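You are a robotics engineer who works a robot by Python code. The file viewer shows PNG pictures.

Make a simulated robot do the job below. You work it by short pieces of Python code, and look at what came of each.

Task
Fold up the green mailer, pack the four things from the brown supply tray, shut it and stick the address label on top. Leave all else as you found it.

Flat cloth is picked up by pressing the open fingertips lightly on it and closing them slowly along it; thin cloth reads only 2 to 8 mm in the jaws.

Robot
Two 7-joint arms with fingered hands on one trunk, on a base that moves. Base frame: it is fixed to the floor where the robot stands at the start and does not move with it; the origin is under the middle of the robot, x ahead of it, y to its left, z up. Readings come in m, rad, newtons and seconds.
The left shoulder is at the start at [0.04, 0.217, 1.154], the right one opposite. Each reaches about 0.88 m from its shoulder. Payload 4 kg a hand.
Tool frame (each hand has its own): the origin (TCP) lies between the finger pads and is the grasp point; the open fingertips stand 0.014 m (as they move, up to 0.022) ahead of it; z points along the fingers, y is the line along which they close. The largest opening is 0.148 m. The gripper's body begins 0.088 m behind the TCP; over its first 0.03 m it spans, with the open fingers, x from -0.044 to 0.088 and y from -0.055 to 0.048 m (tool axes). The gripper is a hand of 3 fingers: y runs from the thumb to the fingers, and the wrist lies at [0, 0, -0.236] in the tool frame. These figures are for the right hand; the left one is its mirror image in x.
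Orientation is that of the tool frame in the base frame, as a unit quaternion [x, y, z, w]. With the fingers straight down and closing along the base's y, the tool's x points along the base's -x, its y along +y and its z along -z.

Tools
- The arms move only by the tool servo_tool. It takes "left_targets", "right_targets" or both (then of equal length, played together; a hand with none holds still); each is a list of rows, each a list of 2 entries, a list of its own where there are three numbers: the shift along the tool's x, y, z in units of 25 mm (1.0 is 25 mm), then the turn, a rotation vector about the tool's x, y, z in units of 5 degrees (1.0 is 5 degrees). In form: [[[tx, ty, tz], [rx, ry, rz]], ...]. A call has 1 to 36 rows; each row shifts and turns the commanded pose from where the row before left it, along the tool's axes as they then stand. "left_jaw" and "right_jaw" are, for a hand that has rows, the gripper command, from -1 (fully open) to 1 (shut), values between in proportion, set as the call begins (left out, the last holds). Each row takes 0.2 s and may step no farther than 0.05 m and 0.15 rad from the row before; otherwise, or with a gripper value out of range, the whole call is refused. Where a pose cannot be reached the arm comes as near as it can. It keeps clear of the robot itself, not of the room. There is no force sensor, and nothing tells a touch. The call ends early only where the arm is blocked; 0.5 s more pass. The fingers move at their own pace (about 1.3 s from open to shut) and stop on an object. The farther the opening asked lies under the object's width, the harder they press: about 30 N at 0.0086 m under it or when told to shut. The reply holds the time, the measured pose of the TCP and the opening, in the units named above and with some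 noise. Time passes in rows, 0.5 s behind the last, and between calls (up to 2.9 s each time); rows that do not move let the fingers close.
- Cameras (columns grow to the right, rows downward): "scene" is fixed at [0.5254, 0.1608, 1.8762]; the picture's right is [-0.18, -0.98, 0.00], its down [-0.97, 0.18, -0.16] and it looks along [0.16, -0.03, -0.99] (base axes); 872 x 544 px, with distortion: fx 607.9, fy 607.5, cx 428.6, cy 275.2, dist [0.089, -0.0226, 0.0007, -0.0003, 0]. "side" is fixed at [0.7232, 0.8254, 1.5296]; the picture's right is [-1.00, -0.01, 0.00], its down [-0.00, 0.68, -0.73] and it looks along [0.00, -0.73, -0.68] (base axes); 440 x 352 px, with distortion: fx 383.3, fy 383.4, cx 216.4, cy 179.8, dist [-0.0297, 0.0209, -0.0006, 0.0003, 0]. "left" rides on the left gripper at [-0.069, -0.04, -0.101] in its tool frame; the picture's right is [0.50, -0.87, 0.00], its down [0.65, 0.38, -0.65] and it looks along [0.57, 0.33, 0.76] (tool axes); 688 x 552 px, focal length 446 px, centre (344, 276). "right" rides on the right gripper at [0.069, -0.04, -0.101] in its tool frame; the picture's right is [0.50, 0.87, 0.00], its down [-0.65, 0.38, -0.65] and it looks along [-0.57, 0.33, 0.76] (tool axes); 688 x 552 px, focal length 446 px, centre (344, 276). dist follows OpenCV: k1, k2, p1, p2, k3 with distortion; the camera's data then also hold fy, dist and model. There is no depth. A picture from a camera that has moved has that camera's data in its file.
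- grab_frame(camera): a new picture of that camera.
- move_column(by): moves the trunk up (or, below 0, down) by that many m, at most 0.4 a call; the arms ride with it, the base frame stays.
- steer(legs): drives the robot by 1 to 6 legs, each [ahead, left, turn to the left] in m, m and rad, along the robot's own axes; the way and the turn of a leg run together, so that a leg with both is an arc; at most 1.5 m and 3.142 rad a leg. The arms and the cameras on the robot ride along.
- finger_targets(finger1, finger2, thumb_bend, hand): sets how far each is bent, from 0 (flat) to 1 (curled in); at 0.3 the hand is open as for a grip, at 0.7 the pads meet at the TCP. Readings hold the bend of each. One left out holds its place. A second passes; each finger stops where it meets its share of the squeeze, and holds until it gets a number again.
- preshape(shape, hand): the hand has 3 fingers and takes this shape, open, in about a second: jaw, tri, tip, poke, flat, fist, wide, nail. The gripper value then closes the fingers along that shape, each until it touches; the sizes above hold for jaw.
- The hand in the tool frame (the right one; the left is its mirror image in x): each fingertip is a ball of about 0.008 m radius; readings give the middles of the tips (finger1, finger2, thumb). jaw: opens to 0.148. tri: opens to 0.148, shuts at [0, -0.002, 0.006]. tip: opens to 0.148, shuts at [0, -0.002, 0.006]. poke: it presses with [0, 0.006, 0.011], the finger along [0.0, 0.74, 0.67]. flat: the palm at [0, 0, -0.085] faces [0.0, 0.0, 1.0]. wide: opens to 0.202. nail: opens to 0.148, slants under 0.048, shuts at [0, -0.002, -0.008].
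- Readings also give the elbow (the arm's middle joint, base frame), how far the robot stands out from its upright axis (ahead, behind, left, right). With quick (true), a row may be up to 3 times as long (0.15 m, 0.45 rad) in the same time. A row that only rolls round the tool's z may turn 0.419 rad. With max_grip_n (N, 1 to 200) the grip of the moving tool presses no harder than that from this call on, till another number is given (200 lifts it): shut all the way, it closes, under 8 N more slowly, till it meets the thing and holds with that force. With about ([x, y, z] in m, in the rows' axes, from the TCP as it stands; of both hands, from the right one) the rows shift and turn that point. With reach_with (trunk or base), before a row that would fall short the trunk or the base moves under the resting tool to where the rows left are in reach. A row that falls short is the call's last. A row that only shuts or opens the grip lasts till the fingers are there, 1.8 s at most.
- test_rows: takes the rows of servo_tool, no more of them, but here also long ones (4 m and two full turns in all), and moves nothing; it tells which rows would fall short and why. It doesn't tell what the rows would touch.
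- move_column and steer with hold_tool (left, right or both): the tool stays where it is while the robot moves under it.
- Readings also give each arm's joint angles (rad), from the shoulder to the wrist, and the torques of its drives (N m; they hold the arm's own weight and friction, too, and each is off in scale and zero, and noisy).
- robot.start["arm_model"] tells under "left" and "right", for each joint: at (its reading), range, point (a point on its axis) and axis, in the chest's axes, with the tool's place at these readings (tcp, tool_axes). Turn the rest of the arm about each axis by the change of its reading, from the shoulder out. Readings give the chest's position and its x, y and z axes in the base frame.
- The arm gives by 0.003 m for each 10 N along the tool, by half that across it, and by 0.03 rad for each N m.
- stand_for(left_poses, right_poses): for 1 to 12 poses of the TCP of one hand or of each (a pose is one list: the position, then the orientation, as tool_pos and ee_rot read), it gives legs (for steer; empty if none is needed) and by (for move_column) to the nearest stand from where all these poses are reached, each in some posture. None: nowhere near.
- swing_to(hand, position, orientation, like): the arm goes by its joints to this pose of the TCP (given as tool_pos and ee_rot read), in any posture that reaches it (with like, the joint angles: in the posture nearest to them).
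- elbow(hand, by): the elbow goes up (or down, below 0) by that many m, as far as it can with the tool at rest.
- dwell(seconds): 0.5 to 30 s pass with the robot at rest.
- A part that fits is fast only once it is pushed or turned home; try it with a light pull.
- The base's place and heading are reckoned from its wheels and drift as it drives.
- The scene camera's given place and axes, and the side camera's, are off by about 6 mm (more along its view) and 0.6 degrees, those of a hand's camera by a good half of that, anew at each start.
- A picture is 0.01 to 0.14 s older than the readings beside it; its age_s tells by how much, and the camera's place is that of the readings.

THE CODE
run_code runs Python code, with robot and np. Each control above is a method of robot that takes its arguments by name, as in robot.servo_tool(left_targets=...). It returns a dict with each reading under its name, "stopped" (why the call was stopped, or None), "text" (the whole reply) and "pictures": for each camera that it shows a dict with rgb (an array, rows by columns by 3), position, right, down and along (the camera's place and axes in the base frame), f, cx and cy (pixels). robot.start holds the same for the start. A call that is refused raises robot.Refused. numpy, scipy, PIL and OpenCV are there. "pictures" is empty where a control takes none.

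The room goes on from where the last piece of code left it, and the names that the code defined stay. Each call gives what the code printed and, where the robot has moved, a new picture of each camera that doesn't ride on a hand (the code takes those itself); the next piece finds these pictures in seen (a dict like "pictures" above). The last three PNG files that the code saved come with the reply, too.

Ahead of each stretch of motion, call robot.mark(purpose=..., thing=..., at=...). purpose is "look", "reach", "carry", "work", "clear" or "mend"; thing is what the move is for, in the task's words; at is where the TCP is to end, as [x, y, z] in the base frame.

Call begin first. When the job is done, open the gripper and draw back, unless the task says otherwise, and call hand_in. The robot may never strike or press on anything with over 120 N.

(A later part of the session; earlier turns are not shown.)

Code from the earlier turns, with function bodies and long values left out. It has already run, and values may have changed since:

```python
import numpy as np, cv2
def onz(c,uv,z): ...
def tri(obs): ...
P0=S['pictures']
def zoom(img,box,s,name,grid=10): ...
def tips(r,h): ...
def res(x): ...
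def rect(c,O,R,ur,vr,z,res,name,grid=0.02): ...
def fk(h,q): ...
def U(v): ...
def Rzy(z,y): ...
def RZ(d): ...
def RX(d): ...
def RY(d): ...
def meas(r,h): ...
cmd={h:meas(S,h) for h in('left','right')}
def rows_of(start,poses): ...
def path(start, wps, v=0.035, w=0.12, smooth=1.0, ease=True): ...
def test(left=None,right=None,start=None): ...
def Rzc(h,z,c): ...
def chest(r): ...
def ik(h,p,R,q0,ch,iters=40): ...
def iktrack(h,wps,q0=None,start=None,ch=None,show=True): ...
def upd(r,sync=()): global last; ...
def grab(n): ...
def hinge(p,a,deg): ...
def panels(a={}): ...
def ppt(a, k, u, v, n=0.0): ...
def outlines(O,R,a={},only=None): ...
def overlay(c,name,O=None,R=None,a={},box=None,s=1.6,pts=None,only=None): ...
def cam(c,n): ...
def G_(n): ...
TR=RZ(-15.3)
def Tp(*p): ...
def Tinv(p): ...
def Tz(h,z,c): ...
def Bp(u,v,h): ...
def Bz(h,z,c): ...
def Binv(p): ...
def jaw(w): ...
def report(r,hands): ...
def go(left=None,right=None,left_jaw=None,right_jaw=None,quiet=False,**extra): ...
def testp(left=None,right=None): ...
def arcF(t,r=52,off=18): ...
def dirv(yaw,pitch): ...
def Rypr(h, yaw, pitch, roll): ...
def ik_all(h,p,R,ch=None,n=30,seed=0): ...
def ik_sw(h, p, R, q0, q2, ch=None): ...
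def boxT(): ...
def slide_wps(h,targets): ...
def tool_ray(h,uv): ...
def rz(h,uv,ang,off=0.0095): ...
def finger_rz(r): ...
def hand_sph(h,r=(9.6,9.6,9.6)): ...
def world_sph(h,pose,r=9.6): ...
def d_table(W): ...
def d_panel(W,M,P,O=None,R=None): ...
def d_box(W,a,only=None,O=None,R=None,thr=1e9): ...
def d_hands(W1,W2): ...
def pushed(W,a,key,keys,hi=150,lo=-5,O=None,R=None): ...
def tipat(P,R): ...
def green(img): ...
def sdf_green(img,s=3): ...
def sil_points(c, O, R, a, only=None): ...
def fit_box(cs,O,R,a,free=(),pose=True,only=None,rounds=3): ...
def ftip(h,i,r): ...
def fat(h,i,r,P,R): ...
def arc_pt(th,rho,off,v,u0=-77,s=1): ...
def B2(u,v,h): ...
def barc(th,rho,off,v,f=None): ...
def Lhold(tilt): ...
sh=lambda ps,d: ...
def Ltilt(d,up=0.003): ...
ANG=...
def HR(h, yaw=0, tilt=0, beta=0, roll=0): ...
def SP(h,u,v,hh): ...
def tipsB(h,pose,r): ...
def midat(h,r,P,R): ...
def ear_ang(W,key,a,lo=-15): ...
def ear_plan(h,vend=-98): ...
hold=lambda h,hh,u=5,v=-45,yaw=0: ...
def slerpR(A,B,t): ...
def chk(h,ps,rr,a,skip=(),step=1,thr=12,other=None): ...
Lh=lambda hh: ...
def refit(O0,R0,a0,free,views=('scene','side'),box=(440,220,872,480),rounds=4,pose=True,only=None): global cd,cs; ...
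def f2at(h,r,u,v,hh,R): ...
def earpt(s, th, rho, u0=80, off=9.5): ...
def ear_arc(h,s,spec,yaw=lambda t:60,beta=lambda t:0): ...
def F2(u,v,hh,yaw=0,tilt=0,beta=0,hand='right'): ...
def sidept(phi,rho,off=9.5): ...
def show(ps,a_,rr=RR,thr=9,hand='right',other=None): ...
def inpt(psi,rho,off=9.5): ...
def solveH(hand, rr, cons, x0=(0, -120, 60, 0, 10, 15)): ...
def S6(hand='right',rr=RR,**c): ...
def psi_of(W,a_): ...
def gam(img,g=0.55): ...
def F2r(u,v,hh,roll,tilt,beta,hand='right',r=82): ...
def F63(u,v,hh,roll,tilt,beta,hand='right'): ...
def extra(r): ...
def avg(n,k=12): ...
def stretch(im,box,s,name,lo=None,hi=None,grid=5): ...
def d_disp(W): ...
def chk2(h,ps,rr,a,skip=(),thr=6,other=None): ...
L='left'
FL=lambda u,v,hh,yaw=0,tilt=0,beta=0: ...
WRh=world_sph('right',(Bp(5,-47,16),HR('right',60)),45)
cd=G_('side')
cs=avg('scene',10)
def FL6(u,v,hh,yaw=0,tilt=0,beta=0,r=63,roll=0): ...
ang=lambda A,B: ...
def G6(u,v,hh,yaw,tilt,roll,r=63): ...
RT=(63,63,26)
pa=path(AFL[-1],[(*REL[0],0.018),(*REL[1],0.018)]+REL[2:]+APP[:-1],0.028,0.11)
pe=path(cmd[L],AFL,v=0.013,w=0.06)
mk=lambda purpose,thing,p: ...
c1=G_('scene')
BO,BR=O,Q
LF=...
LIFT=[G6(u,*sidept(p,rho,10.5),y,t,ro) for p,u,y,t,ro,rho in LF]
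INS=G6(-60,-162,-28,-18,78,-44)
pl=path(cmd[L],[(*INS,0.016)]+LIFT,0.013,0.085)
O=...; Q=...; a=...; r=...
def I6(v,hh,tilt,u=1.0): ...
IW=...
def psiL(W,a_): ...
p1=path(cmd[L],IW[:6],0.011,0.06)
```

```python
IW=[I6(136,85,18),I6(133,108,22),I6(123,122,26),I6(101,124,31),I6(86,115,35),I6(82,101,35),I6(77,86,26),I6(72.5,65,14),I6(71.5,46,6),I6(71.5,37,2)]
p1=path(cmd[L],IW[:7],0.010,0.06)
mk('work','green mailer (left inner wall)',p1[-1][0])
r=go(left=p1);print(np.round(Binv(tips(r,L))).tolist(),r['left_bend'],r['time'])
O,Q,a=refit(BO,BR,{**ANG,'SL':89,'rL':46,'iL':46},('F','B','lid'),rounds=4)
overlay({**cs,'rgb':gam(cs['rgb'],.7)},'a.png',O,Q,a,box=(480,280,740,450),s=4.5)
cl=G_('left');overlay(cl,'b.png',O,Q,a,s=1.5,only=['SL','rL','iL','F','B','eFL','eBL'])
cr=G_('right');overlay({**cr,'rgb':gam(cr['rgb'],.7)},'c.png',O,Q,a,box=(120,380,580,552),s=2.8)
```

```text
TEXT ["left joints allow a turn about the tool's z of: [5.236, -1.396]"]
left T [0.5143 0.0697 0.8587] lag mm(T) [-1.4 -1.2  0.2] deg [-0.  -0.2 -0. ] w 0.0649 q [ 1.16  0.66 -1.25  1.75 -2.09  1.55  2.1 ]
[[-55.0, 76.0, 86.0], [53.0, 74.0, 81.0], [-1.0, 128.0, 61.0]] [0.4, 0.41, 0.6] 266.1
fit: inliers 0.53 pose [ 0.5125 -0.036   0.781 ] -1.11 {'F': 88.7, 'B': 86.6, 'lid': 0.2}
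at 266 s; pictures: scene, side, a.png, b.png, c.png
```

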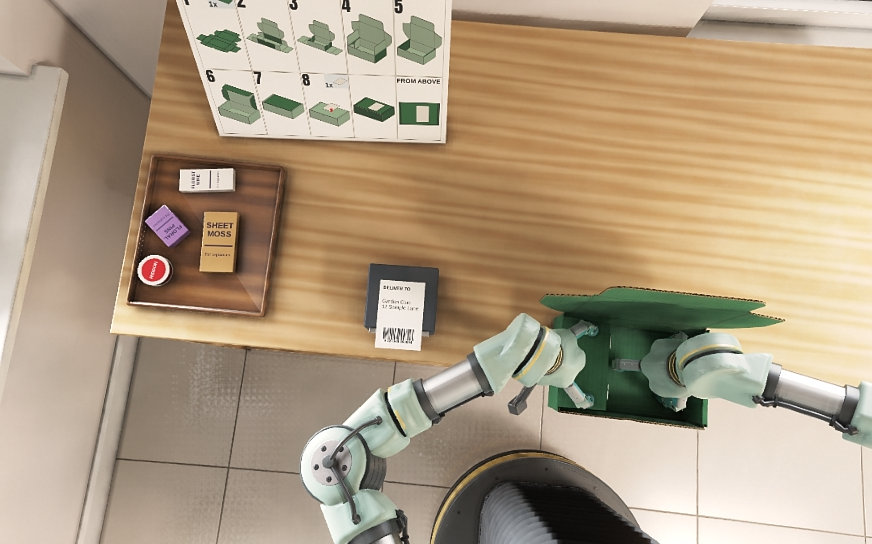

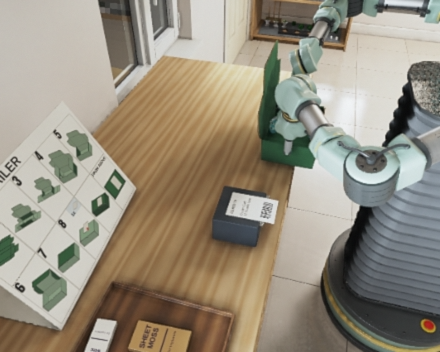

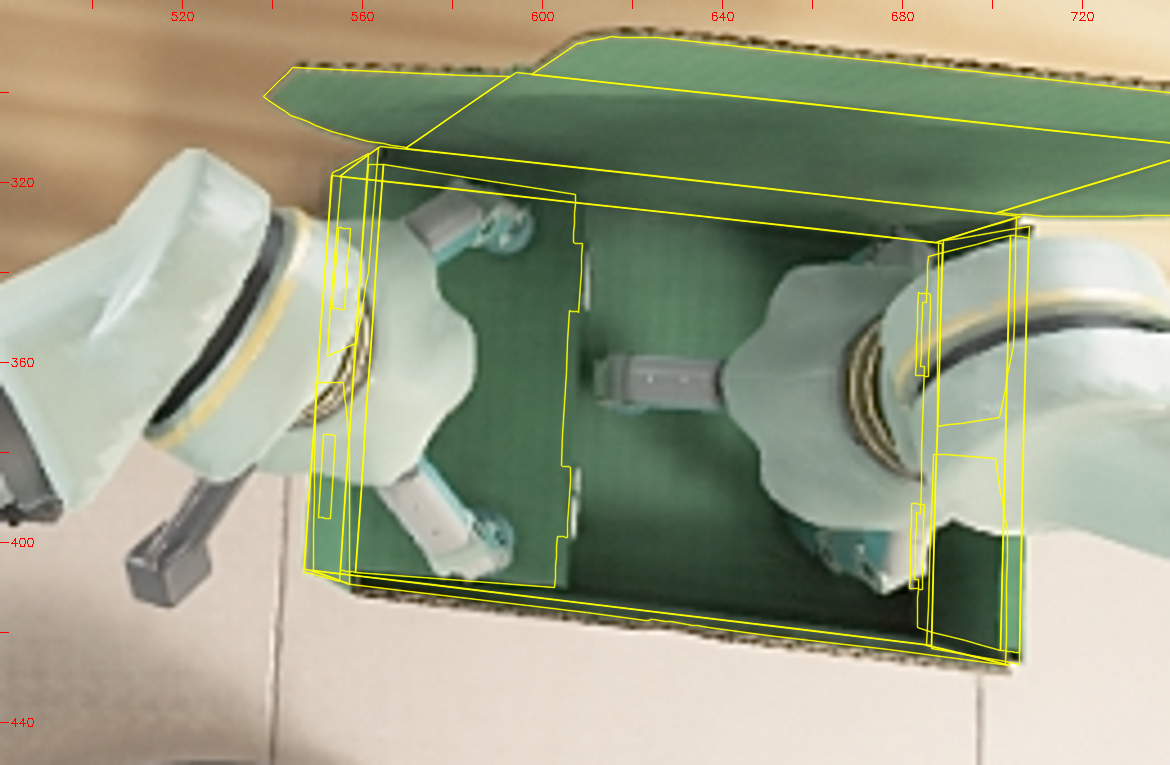

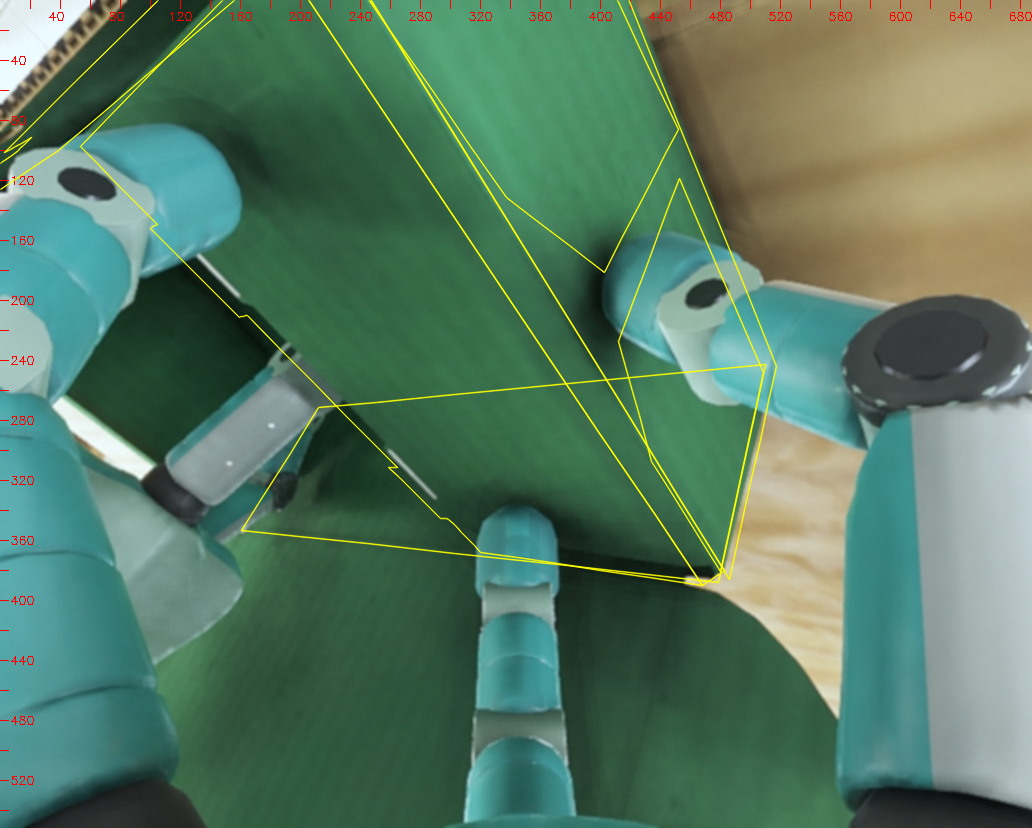

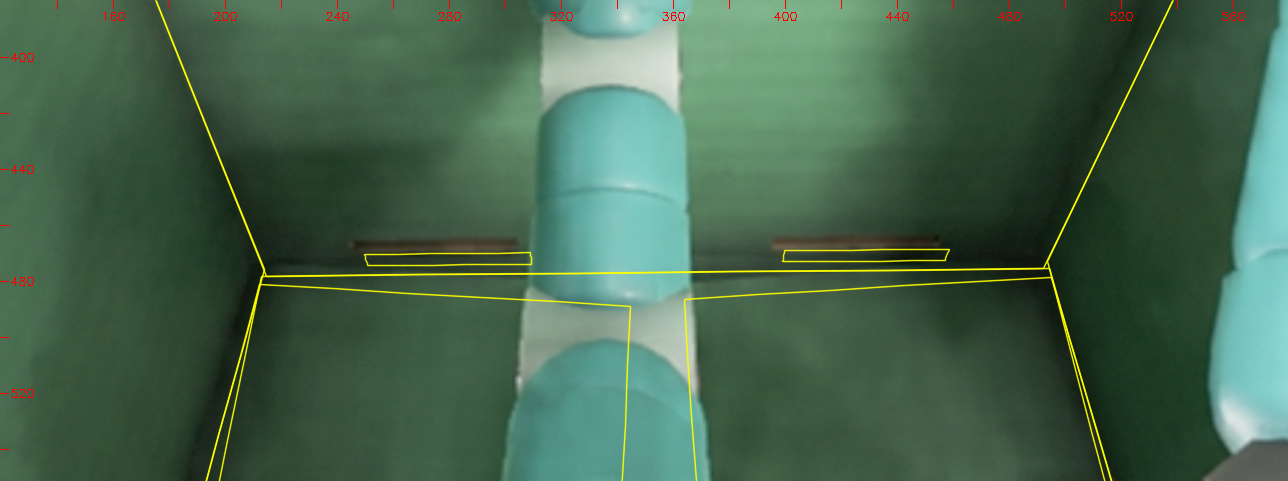

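```python
IW2=[I6(74.5,65,14,1.5),I6(73.5,46,6,1.5),I6(74,34,1,1.5)]
p2=path(cmd[L],IW2,0.008,0.05)
mk('work','green mailer (left inner wall)',p2[-1][0])
r=go(left=p2);print(np.round(Binv(tips(r,L))).tolist(),r['left_bend'],r['time'],np.round(Binv(meas(r,L)[0]),1))
a={**ANG,'SL':89,'rL':73,'iL':72}
cs=G_('scene');overlay({**cs,'rgb':gam(cs['rgb'],.7)},'a.png',a=a,box=(480,280,740,450),s=4.5)
cl=G_('left');overlay(cl,'b.png',a=a,s=1.5,only=['SL','rL','iL','F','B'])
cr=G_('right');overlay({**cr,'rgb':gam(cr['rgb'],.7)},'c.png',a=a,box=(120,380,580,552),s=2.8,only=['floor','iL','slotLa','slotLb'])
```

```text
TEXT ["left joints allow a turn about the tool's z of: [5.411, -1.047]"]
left T [0.5156 0.0678 0.821 ] lag mm(T) [-0.6 -0.7  0.6] deg [ 0.1 -0.1 -0.4] w 0.0649 q [ 1.34  0.44 -1.56  1.67 -2.35  1.8   2.22]
[[-54.0, 74.0, 34.0], [54.0, 73.0, 30.0], [1.0, 132.0, 34.0]] [0.4, 0.4, 0.6] 268.7 [  0.9 105.2  40. ]
at 269 s; pictures: scene, side, a.png, b.png, c.png
```

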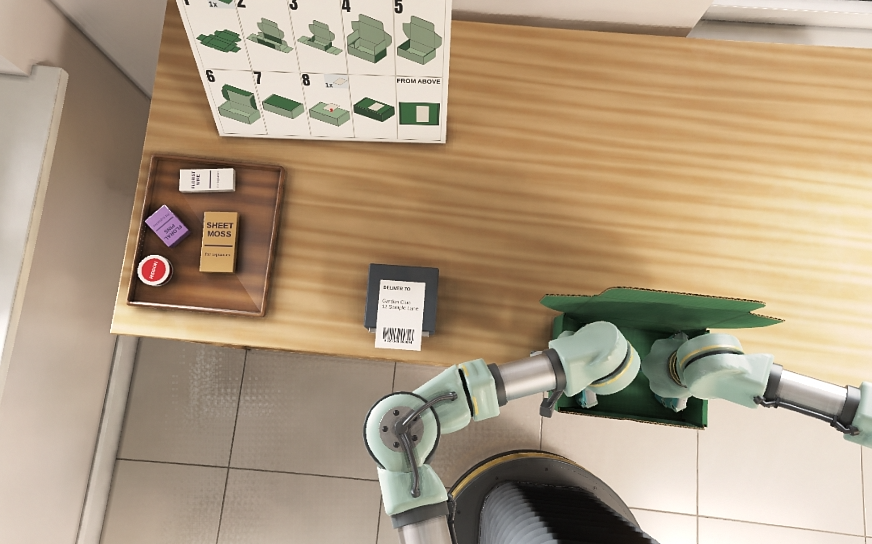

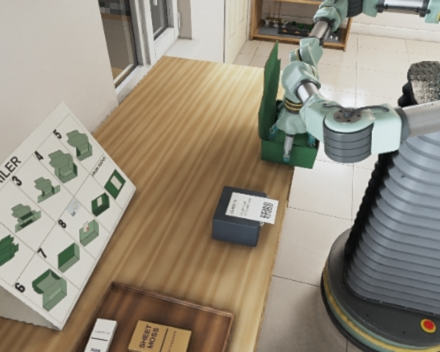

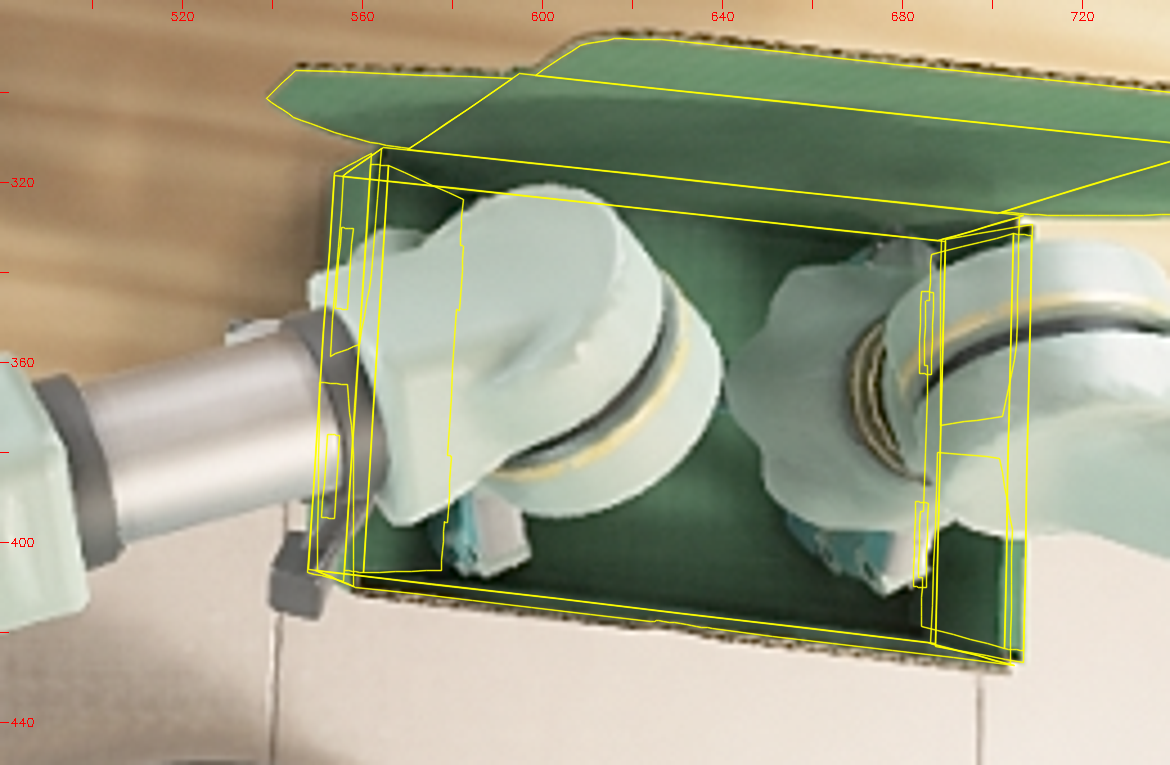

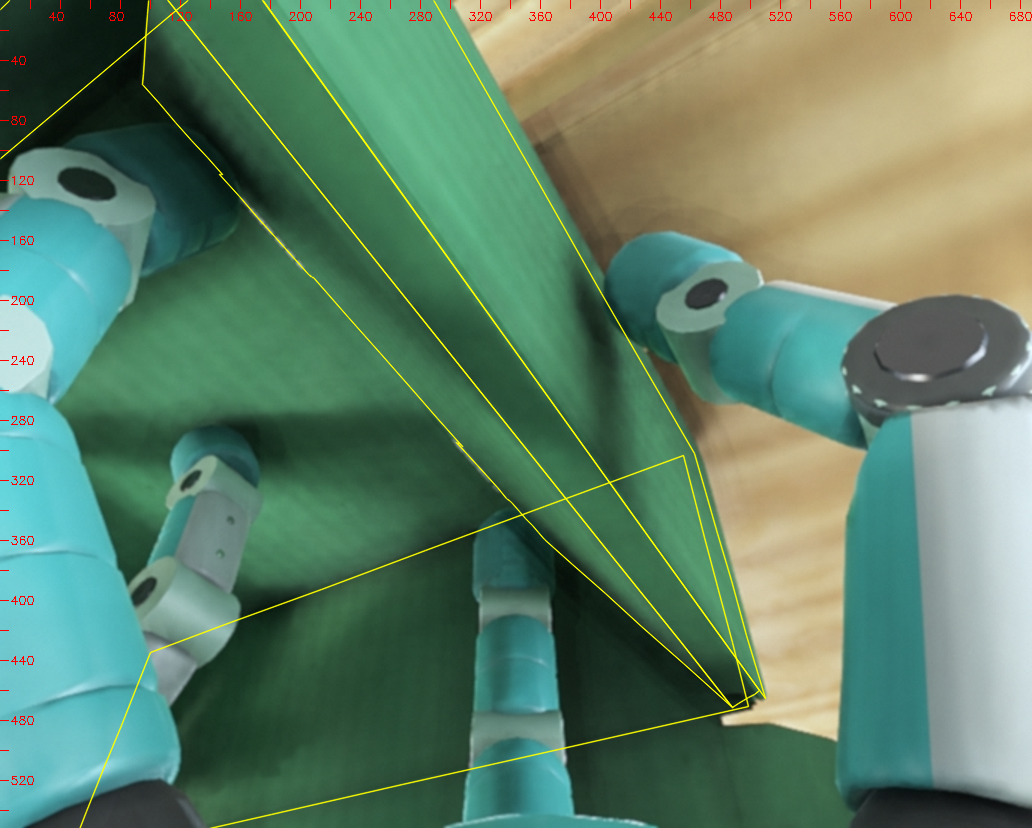

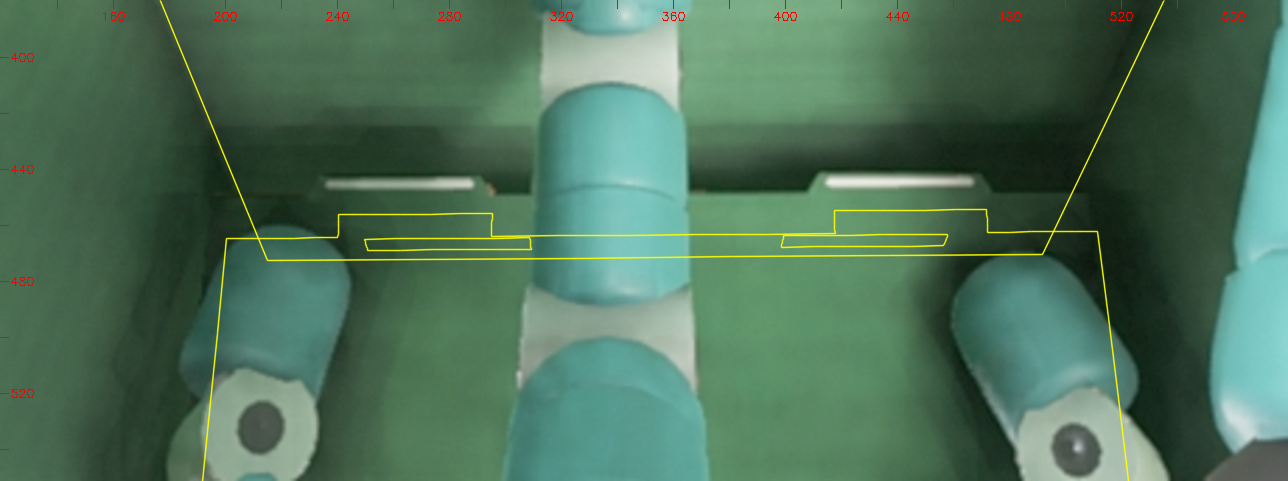

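```python
Rv=HR(L,0,0,0)
pp=path(cmd[L],[(Bp(1.5,117,29),Rv)],0.0045,0.05)
pp+=[(Bp(1.5,117,29+4*min(1,(i+1)/8)),Rv) for i in range(20-len(pp))]
mk('work','green mailer (press left inner wall out against the ears)',pp[-1][0])
r=go(left=pp,left_jaw=1,max_grip_n=200);print(np.round(Binv(tips(r,L))).tolist(),r['left_bend'],r['time'],np.round(Binv(meas(r,L)[0]),1),r['left_joint torques'])
a={**ANG,'SL':90,'rL':90,'iL':90}
cs=G_('scene');overlay({**cs,'rgb':gam(cs['rgb'],.7)},'a.png',a=a,box=(480,280,740,450),s=4.5)
cl=G_('left');overlay(cl,'b.png',a=a,s=1.5,only=['SL','rL','iL','F','B'])
cb=avg('right');stretch(cb['rgb'],(200,420,510,552),4,'c.png',grid=10)
```

```text
TEXT ["left joints allow a turn about the tool's z of: [5.411, -1.047]"]
left T [0.5163 0.0813 0.8147] lag mm(T) [-0.   1.7  0.7] deg [0.6 0.2 0. ] w 0.0205 q [ 1.34  0.45 -1.57  1.66 -2.36  1.81  2.21]
[[-5.0, 107.0, 36.0], [9.0, 106.0, 36.0], [1.0, 125.0, 30.0]] [0.71, 0.71, 0.69] 273.1 [  1.4 118.7  33.7] [17.24, -1.27, 6.76, 1.99, 0.31, -1.1, 0.09]
at 273 s; pictures: scene, side, a.png, b.png, c.png
```

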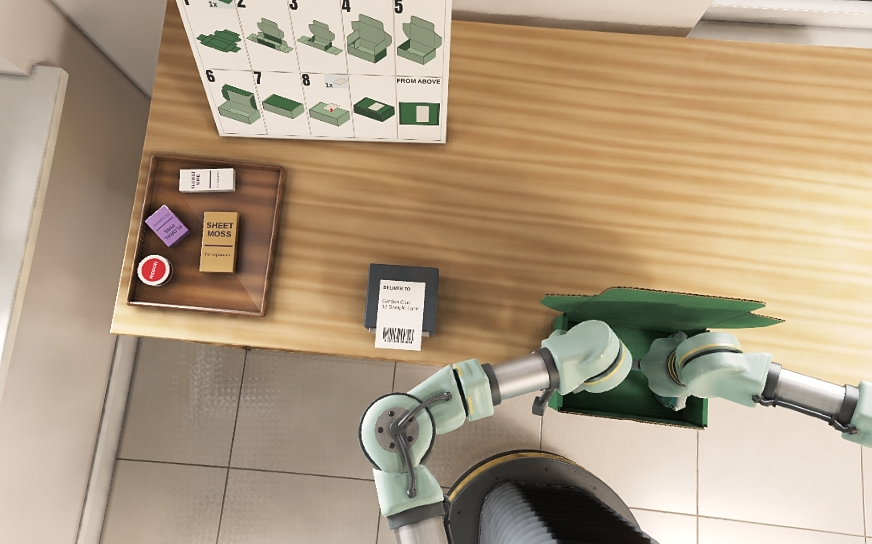

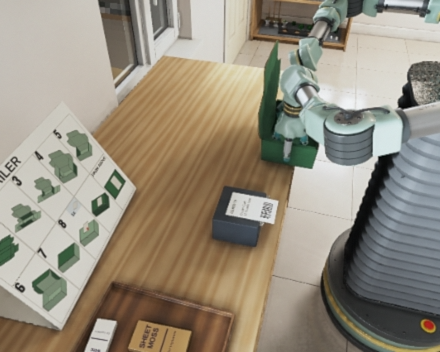

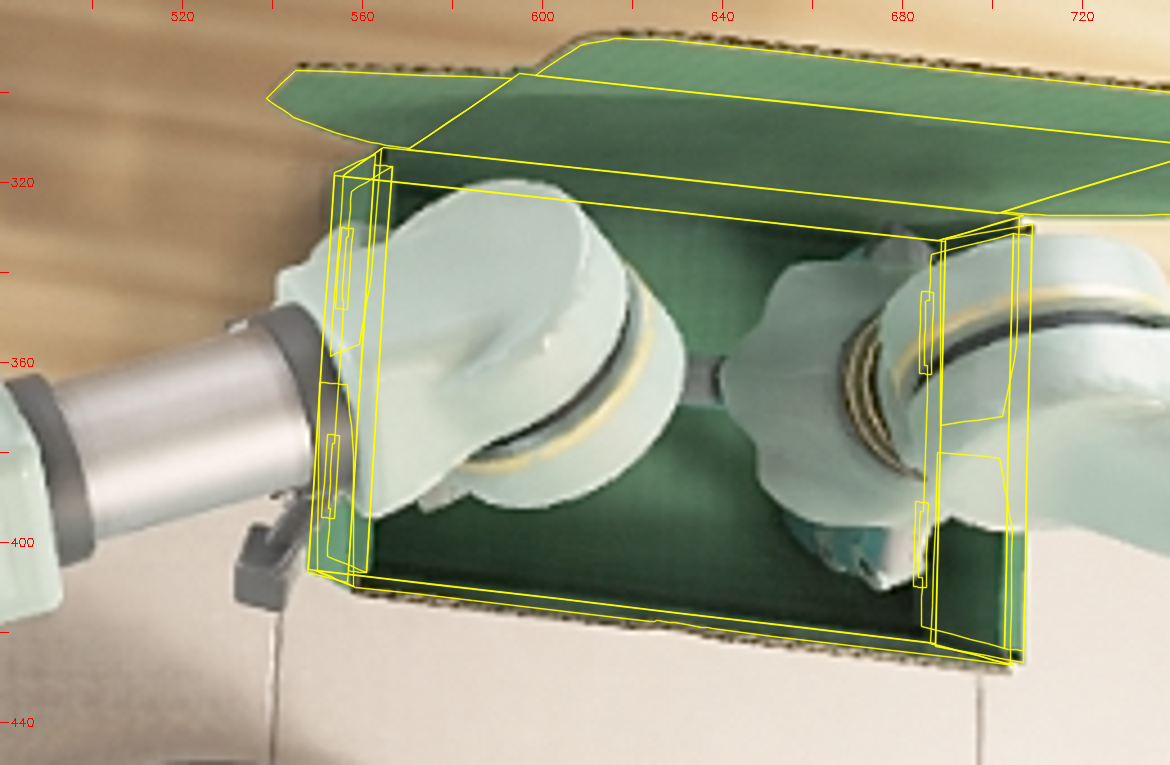

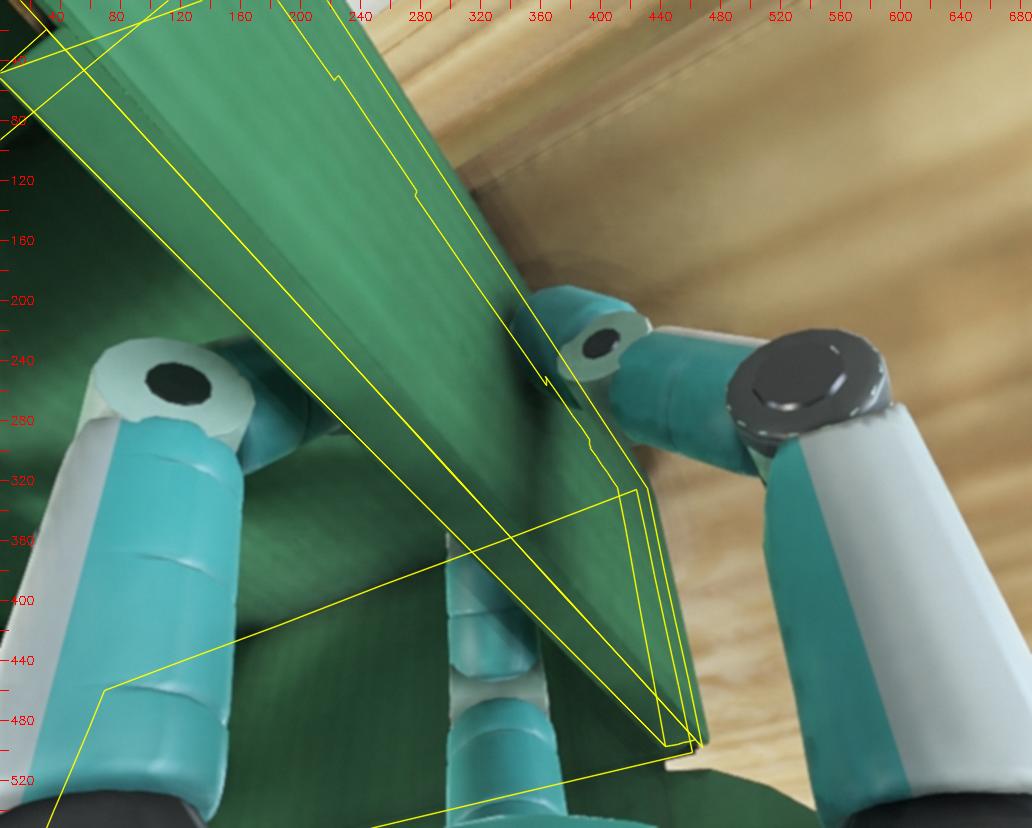

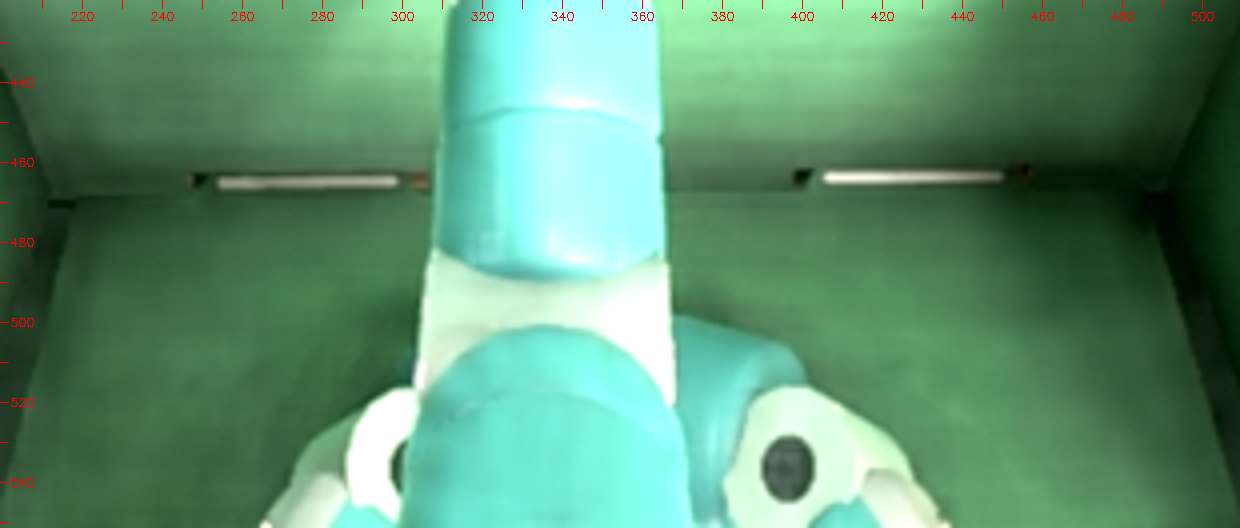

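```python
r=upd(robot.dwell(seconds=0.8));report(r,[L]);print(np.round(Binv(tips(r,L)),1).tolist(),r['left_bend'],r['time'],r['left_joint torques'])
cb=avg('right');stretch(cb['rgb'],(200,440,510,500),4,'c.png',grid=10)
```

```text
left T [0.5163 0.0813 0.8147] lag mm(T) [-0.   1.7  0.7] deg [0.6 0.2 0. ] w 0.0205 q [ 1.34  0.45 -1.57  1.66 -2.36  1.81  2.21]
[[-4.7, 106.5, 35.5], [8.7, 106.2, 36.5], [1.0, 125.3, 30.1]] [0.71, 0.71, 0.69] 273.9 [17.24, -1.8, 6.49, 2.1, 0.32, -1.08, 0.12]
at 274 s; pictures: scene, side, c.png
```

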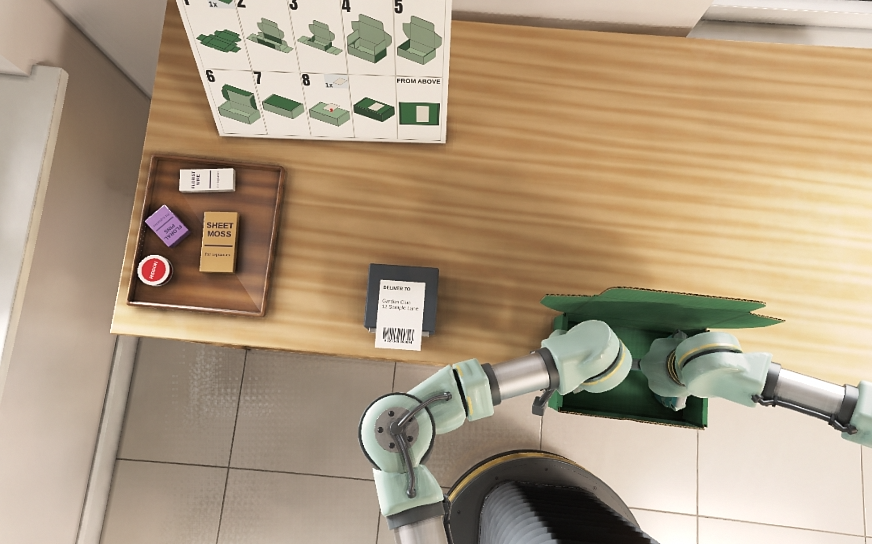

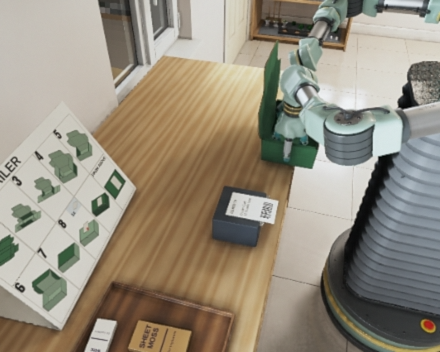

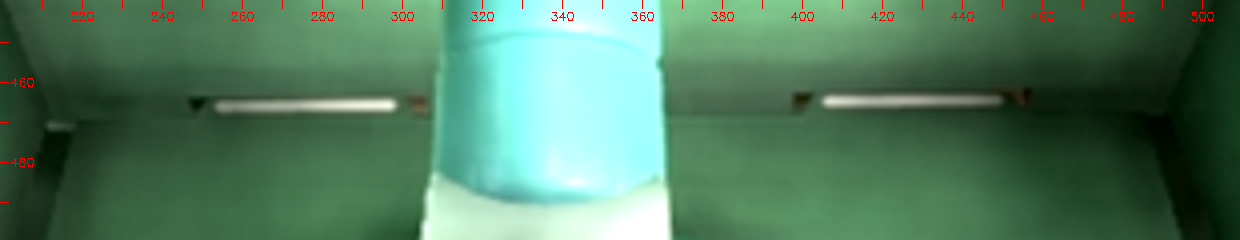

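```python
ANG.update(SL=90,rL=90,iL=90,eFL=90,eBL=90,F=89,B=89)
def marky(c):
    g=c['rgb'][440:480,410:445,0].mean(1);return 440+int(g.argmax()),round(float(g.max()))
print(marky(cb))
mk('work','green mailer (press left wall top down)',Bp(2,138,80))
r=go(left=[(Bp(1.5,117,30.5),Rv),(Bp(1.5,117.5,30),Rv)]+[(Bp(1.5,117.5,30),Rv)]*2,left_jaw=jaw(0.074));print(r['left_bend'])
cb=avg('right');my=marky(cb);print(my);stretch(cb['rgb'],(200,440,510,500),4,'b.png',grid=10)
if my[0]>=463:
    TP=[(Bp(2,115,80),Rv),(Bp(2,122,103),Rv),(Bp(2,138,104),Rv),(Bp(2,138,95),Rv,0.012),(Bp(2,138,80),Rv,0.004)]
    pr=path(cmd[L],TP,v=0.025)
    r=go(left=pr);print(np.round(Binv(tips(r,L)),1).tolist(),r['left_bend'],r['left_joint torques'])
    cb=avg('right');print(marky(cb));stretch(cb['rgb'],(200,440,510,500),4,'c.png',grid=10)
    cl=G_('left');overlay(cl,'a.png',a=ANG,s=1.5,only=['SL','rL','iL','F','B'])
```

```text
(465, 82)
TEXT ["left joints allow a turn about the tool's z of: [5.411, -1.047]"]
left T [0.5167 0.0769 0.8112] lag mm(T) [ 0.4 -3.3  0.2] deg [-0.   0.2 -0.1] w 0.0749 q [ 1.32  0.45 -1.57  1.66 -2.36  1.8   2.21]
[0.5, 0.5, 0.5]
(440, 35)
at 275 s; pictures: scene, side, b.png
```

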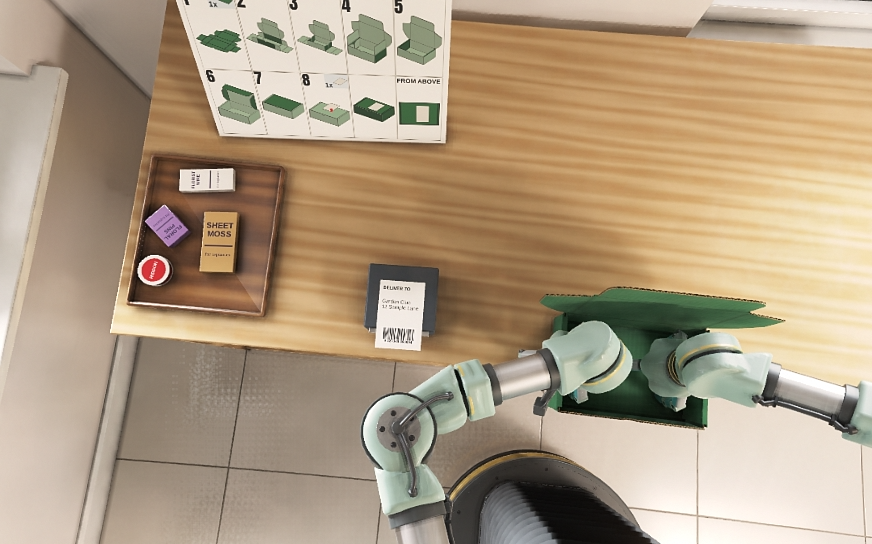

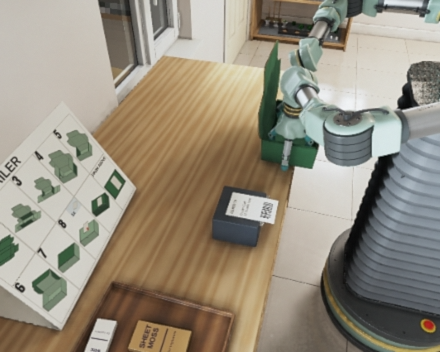

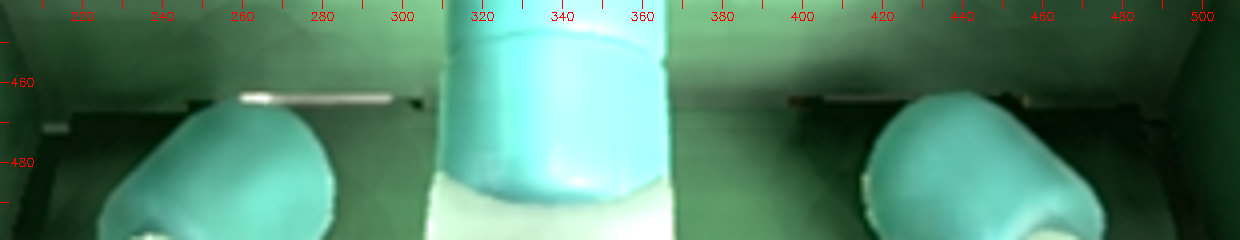

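```python
TP=[(Bp(2,115,80),Rv),(Bp(2,122,103),Rv),(Bp(2,138.5,104),Rv),(Bp(2,138.5,95),Rv,0.012),(Bp(2,138.5,80),Rv,0.004)]
pr=path(cmd[L],TP,v=0.025)
r=go(left=pr);print(np.round(Binv(tips(r,L)),1).tolist(),r['left_bend'],r['left_joint torques'])
cb=avg('right');print(marky(cb));stretch(cb['rgb'],(200,440,510,500),4,'c.png',grid=10)
cl=G_('left');overlay(cl,'a.png',a=ANG,s=1.5,only=['SL','rL','iL','F','B'])
```

```text
TEXT ["left joints allow a turn about the tool's z of: [5.411, -1.222]"]
left T [0.517  0.0986 0.8696] lag mm(T) [-0.2 -2.5  8.6] deg [-0.7 -0.1 -0.2] w 0.0742 q [ 1.43  0.52 -1.54  1.73 -2.29  1.87  2.16]
[[-38.2, 114.4, 84.1], [40.0, 114.8, 83.7], [1.9, 181.3, 81.6]] [0.5, 0.51, 0.5] [10.78, 0.98, 1.43, -0.37, -0.28, -0.26, 0.0]
(440, 48)
at 278 s; pictures: scene, side, c.png, a.png
```

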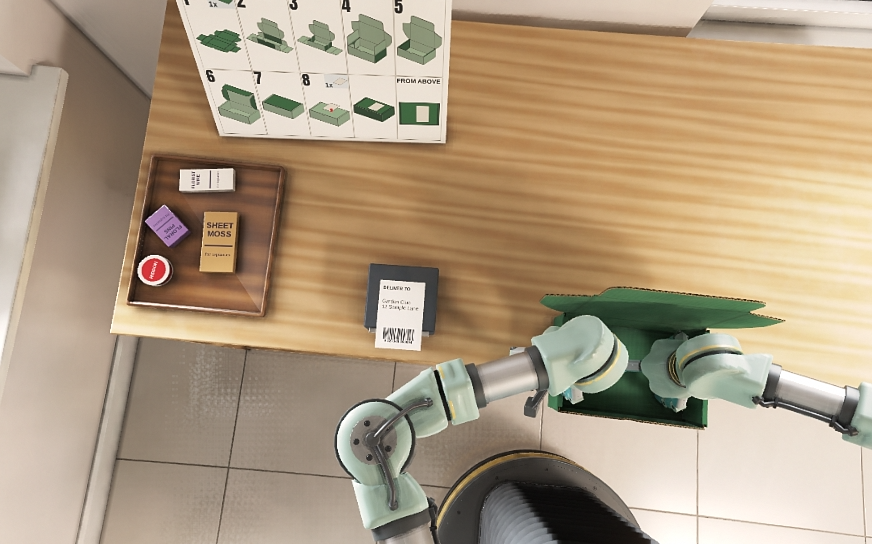

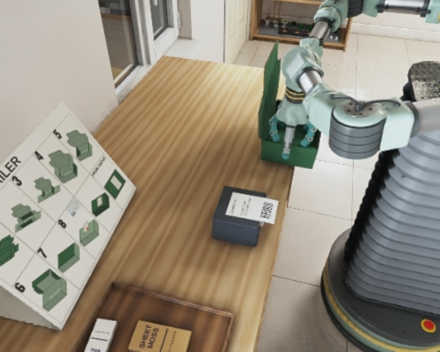

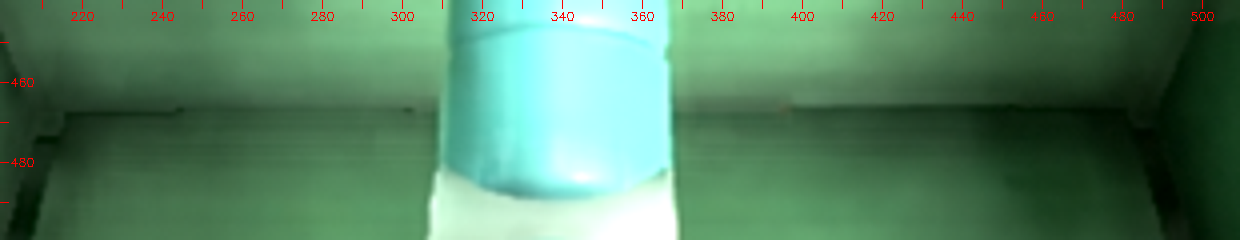

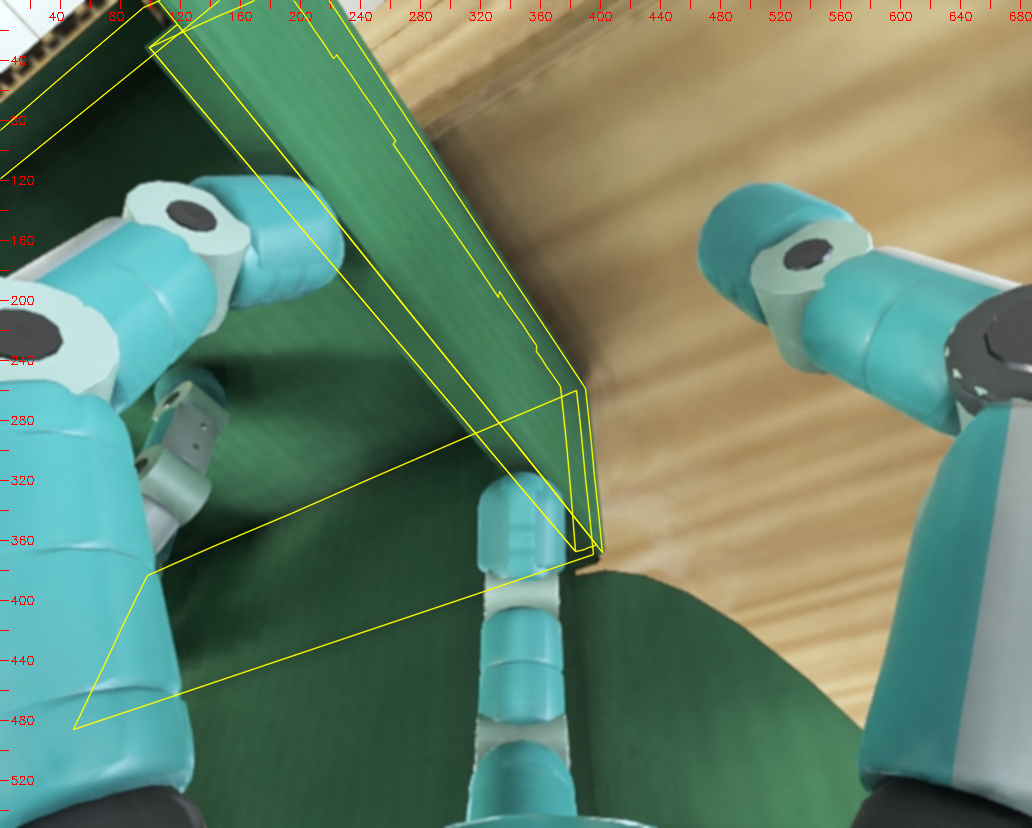

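```python
cs=avg('scene',16);cd=avg('side',16)
cs8={**cs,'rgb':cs['rgb'].astype(np.uint8)};cd8={**cd,'rgb':cd['rgb'].astype(np.uint8)}
zoom(cs8['rgb'],(115,145,295,325),6,'a.png',grid=5)
zoom(cd8['rgb'],(50,270,230,352),7,'b.png',grid=5)
print(Tinv(cs['position']),Tinv(cd['position']))
print(list(P0.keys()))
```

```text
[0.4674 0.2961 1.8734] [0.4779 0.9862 1.5295]
['scene', 'right', 'left', 'side']
at 278 s; pictures: a.png, b.png
```

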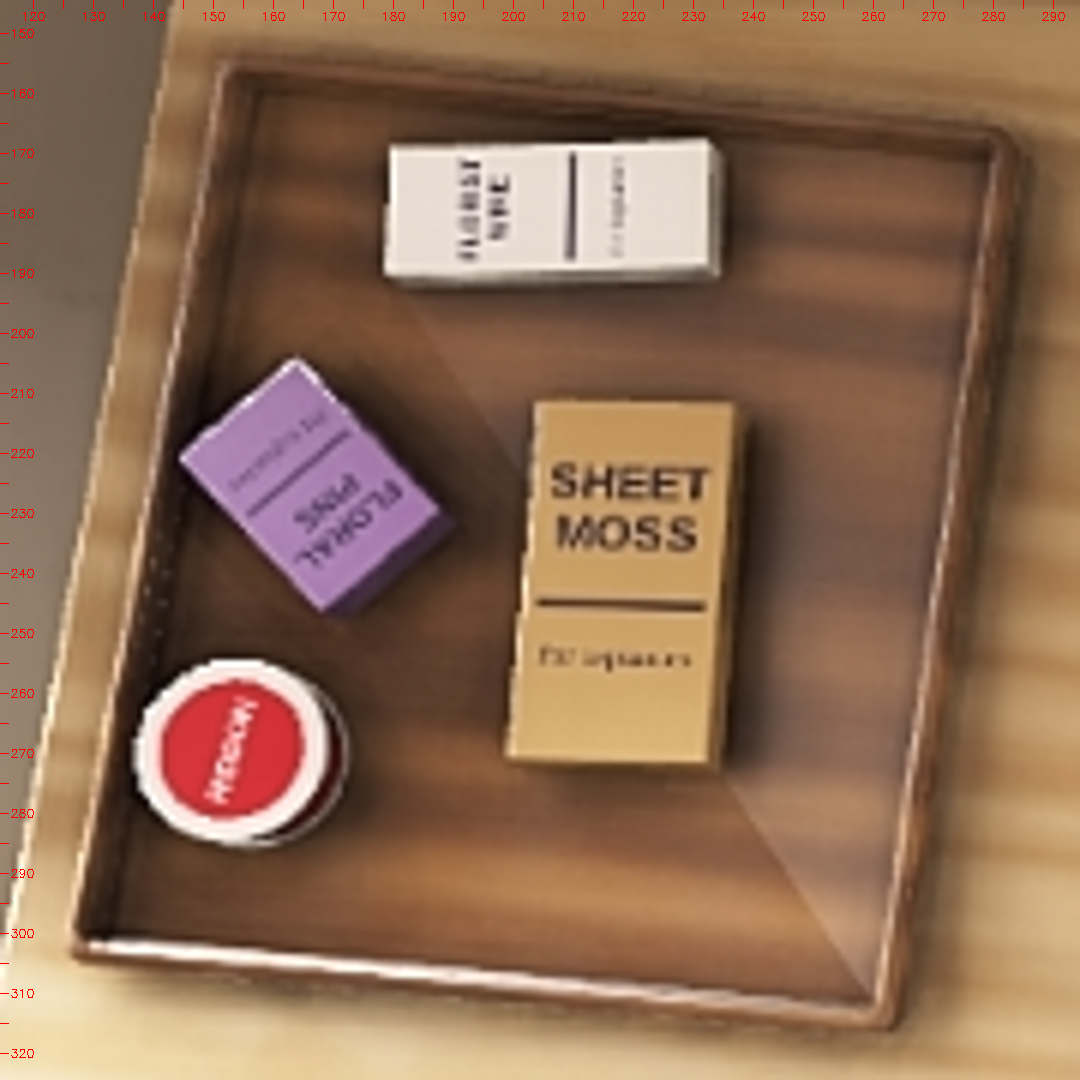

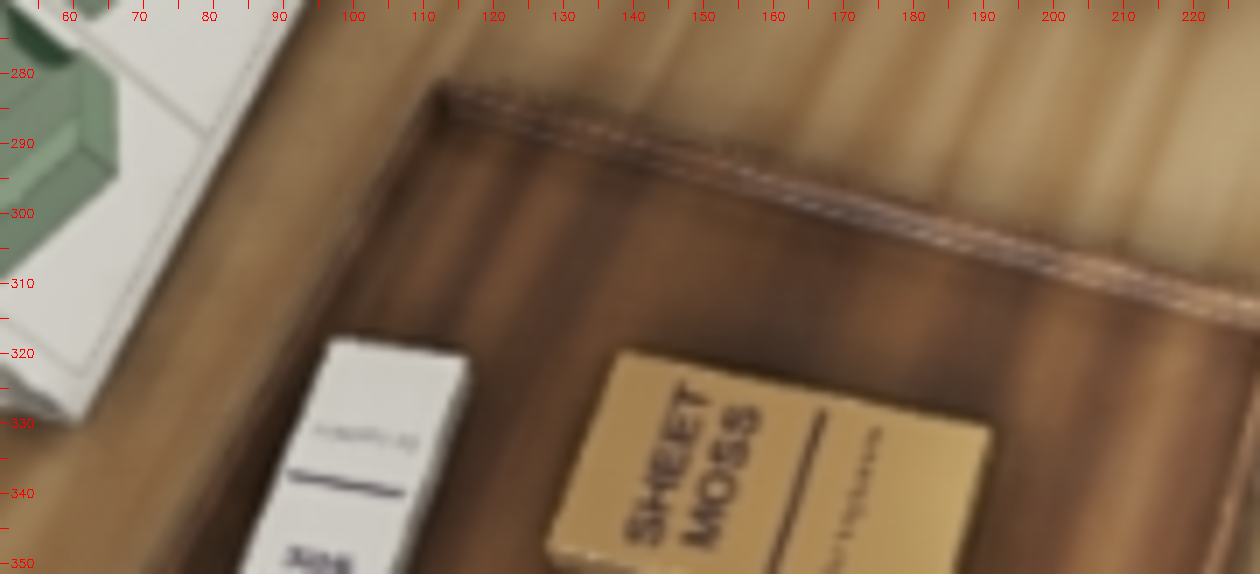

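```python
ps_=lambda X,Y:(X/6+115-.5,Y/6+145-.5);pd_=lambda X,Y:(X/7+50-.5,Y/7+270-.5)
for nm,a1,a2 in [('wire TR',(710,138),(330,338)),('wire BR',(706,268),(469,356)),('moss TR',(734,402),(619,351)),('moss BR',(708,764),(992,429)),('moss TL',(534,401),(546,546)),('tray TR',(1003,130),(436,84))]:
    P,e=tri([(cs,ps_(*a1)),(cd,pd_(*a2))]);print(nm,np.round(Tinv(P),4),e)
def quad(nm,pts,z):
    P=np.array([Tinv(onz(cs,ps_(*p),z)) for p in pts]);c=P.mean(0)
    e1=(P[1]-P[0]+P[2]-P[3])/2;e2=(P[3]-P[0]+P[2]-P[1])/2
    print(nm,'centre',np.round(c,4),'e1',round(np.linalg.norm(e1)*1000,1),round(np.degrees(np.arctan2(e1[1],e1[0])),1),'e2',round(np.linalg.norm(e2)*1000,1),round(np.degrees(np.arctan2(e2[1],e2[0])),1))
    return P
def hgt(top,bot,zb):
    B=Tinv(onz(cs,ps_(*bot),zb));zs=np.arange(zb,zb+0.08,0.0005);d=[np.linalg.norm((Tinv(onz(cs,ps_(*top),z))-B)[:2]) for z in zs];return round(zs[np.argmin(d)],4),round(min(d)*1000,1)
for nm,t,b in [('wire',(710,138),(725,152)),('wire',(706,268),(720,281)),('moss',(734,402),(750,410)),('moss',(708,764),(723,768)),('pins',(440,508),(457,519)),('pins',(324,612),(343,620)),('ribbon',(329,752),(349,757))]: print(nm,hgt(t,b,0.783))
```

```text
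wire TR [0.8173 0.6868 0.7939] [array([-0.1, -0.7]), array([0.6, 0.2])]
wire BR [0.7753 0.6816 0.7958] [array([-0. , -0.5]), array([0.4, 0.1])]
moss TR [0.7346 0.6679 0.7948] [array([-0. , -0.4]), array([0.3, 0.1])]
moss BR [0.6235 0.6605 0.7936] [array([ 0. , -0.2]), array([0.1, 0. ])]
moss TL [0.7295 0.7265 0.7962] [array([-0.1, -0.7]), array([0.6, 0.2])]
tray TR [0.8286 0.5995 0.7913] [array([-0. , -0.3]), array([0.2, 0.1])]
wire (np.float64(0.7965), np.float64(0.4))
wire (np.float64(0.796), np.float64(0.1))
moss (np.float64(0.7955), np.float64(1.3))
moss (np.float64(0.7955), np.float64(1.1))
pins (np.float64(0.7965), np.float64(0.2))
pins (np.float64(0.796), np.float64(0.4))
ribbon (np.float64(0.796), np.float64(0.9))
at 278 s; pictures: none, as the robot has not moved
```

```python
ZI=0.7955
Pw=quad('wire',[(390,146),(710,138),(706,268),(384,276)],ZI)
Pm=quad('moss',[(534,401),(734,402),(708,764),(505,759)],ZI)
Pp=quad('pins',[(296,357),(440,508),(324,612),(179,458)],ZI)
Pr=quad('ribbon',[(231,657),(329,750),(231,843),(133,750)],ZI)
Pt=quad('tray',[(224,60),(1016,128),(895,1028),(72,955)],0.7915)
print(np.round(Pw,4),np.round(Pt,4))
csg={**cs,'rgb':gam(cs8['rgb'],0.75)}
rect(csg,np.zeros(3),TR,(0.52,0.92),(0.55,0.90),0.792,0.00036,'a.png')
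rect({**cd,'rgb':gam(cd8['rgb'],0.75)},np.zeros(3),TR,(0.52,0.92),(0.55,0.80),0.792,0.00036,'b.png');
```

```text
wire centre [0.789  0.7309 0.7955] e1 95.2 -82.8 e2 41.0 -174.0
moss centre [0.6761 0.6931 0.7955] e1 59.1 -85.6 e2 110.3 -176.0
pins centre [0.697  0.7879 0.7955] e1 64.8 -130.9 e2 44.8 140.0
ribbon centre [0.6149 0.7977 0.7955] e1 41.0 -127.7 e2 38.1 142.2
tray centre [0.6892 0.7151 0.7915] e1 239.1 -89.9 e2 277.4 -180.0
[[0.8034 0.7803 0.7955]
 [0.8154 0.6858 0.7955]
 [0.7745 0.6815 0.7955]
 [0.7628 0.7761 0.7955]] [[0.8268 0.835  0.7915]
 [0.8289 0.5955 0.7915]
 [0.5498 0.5956 0.7915]
 [0.5511 0.8344 0.7915]]
at 278 s; pictures: a.png, b.png
```

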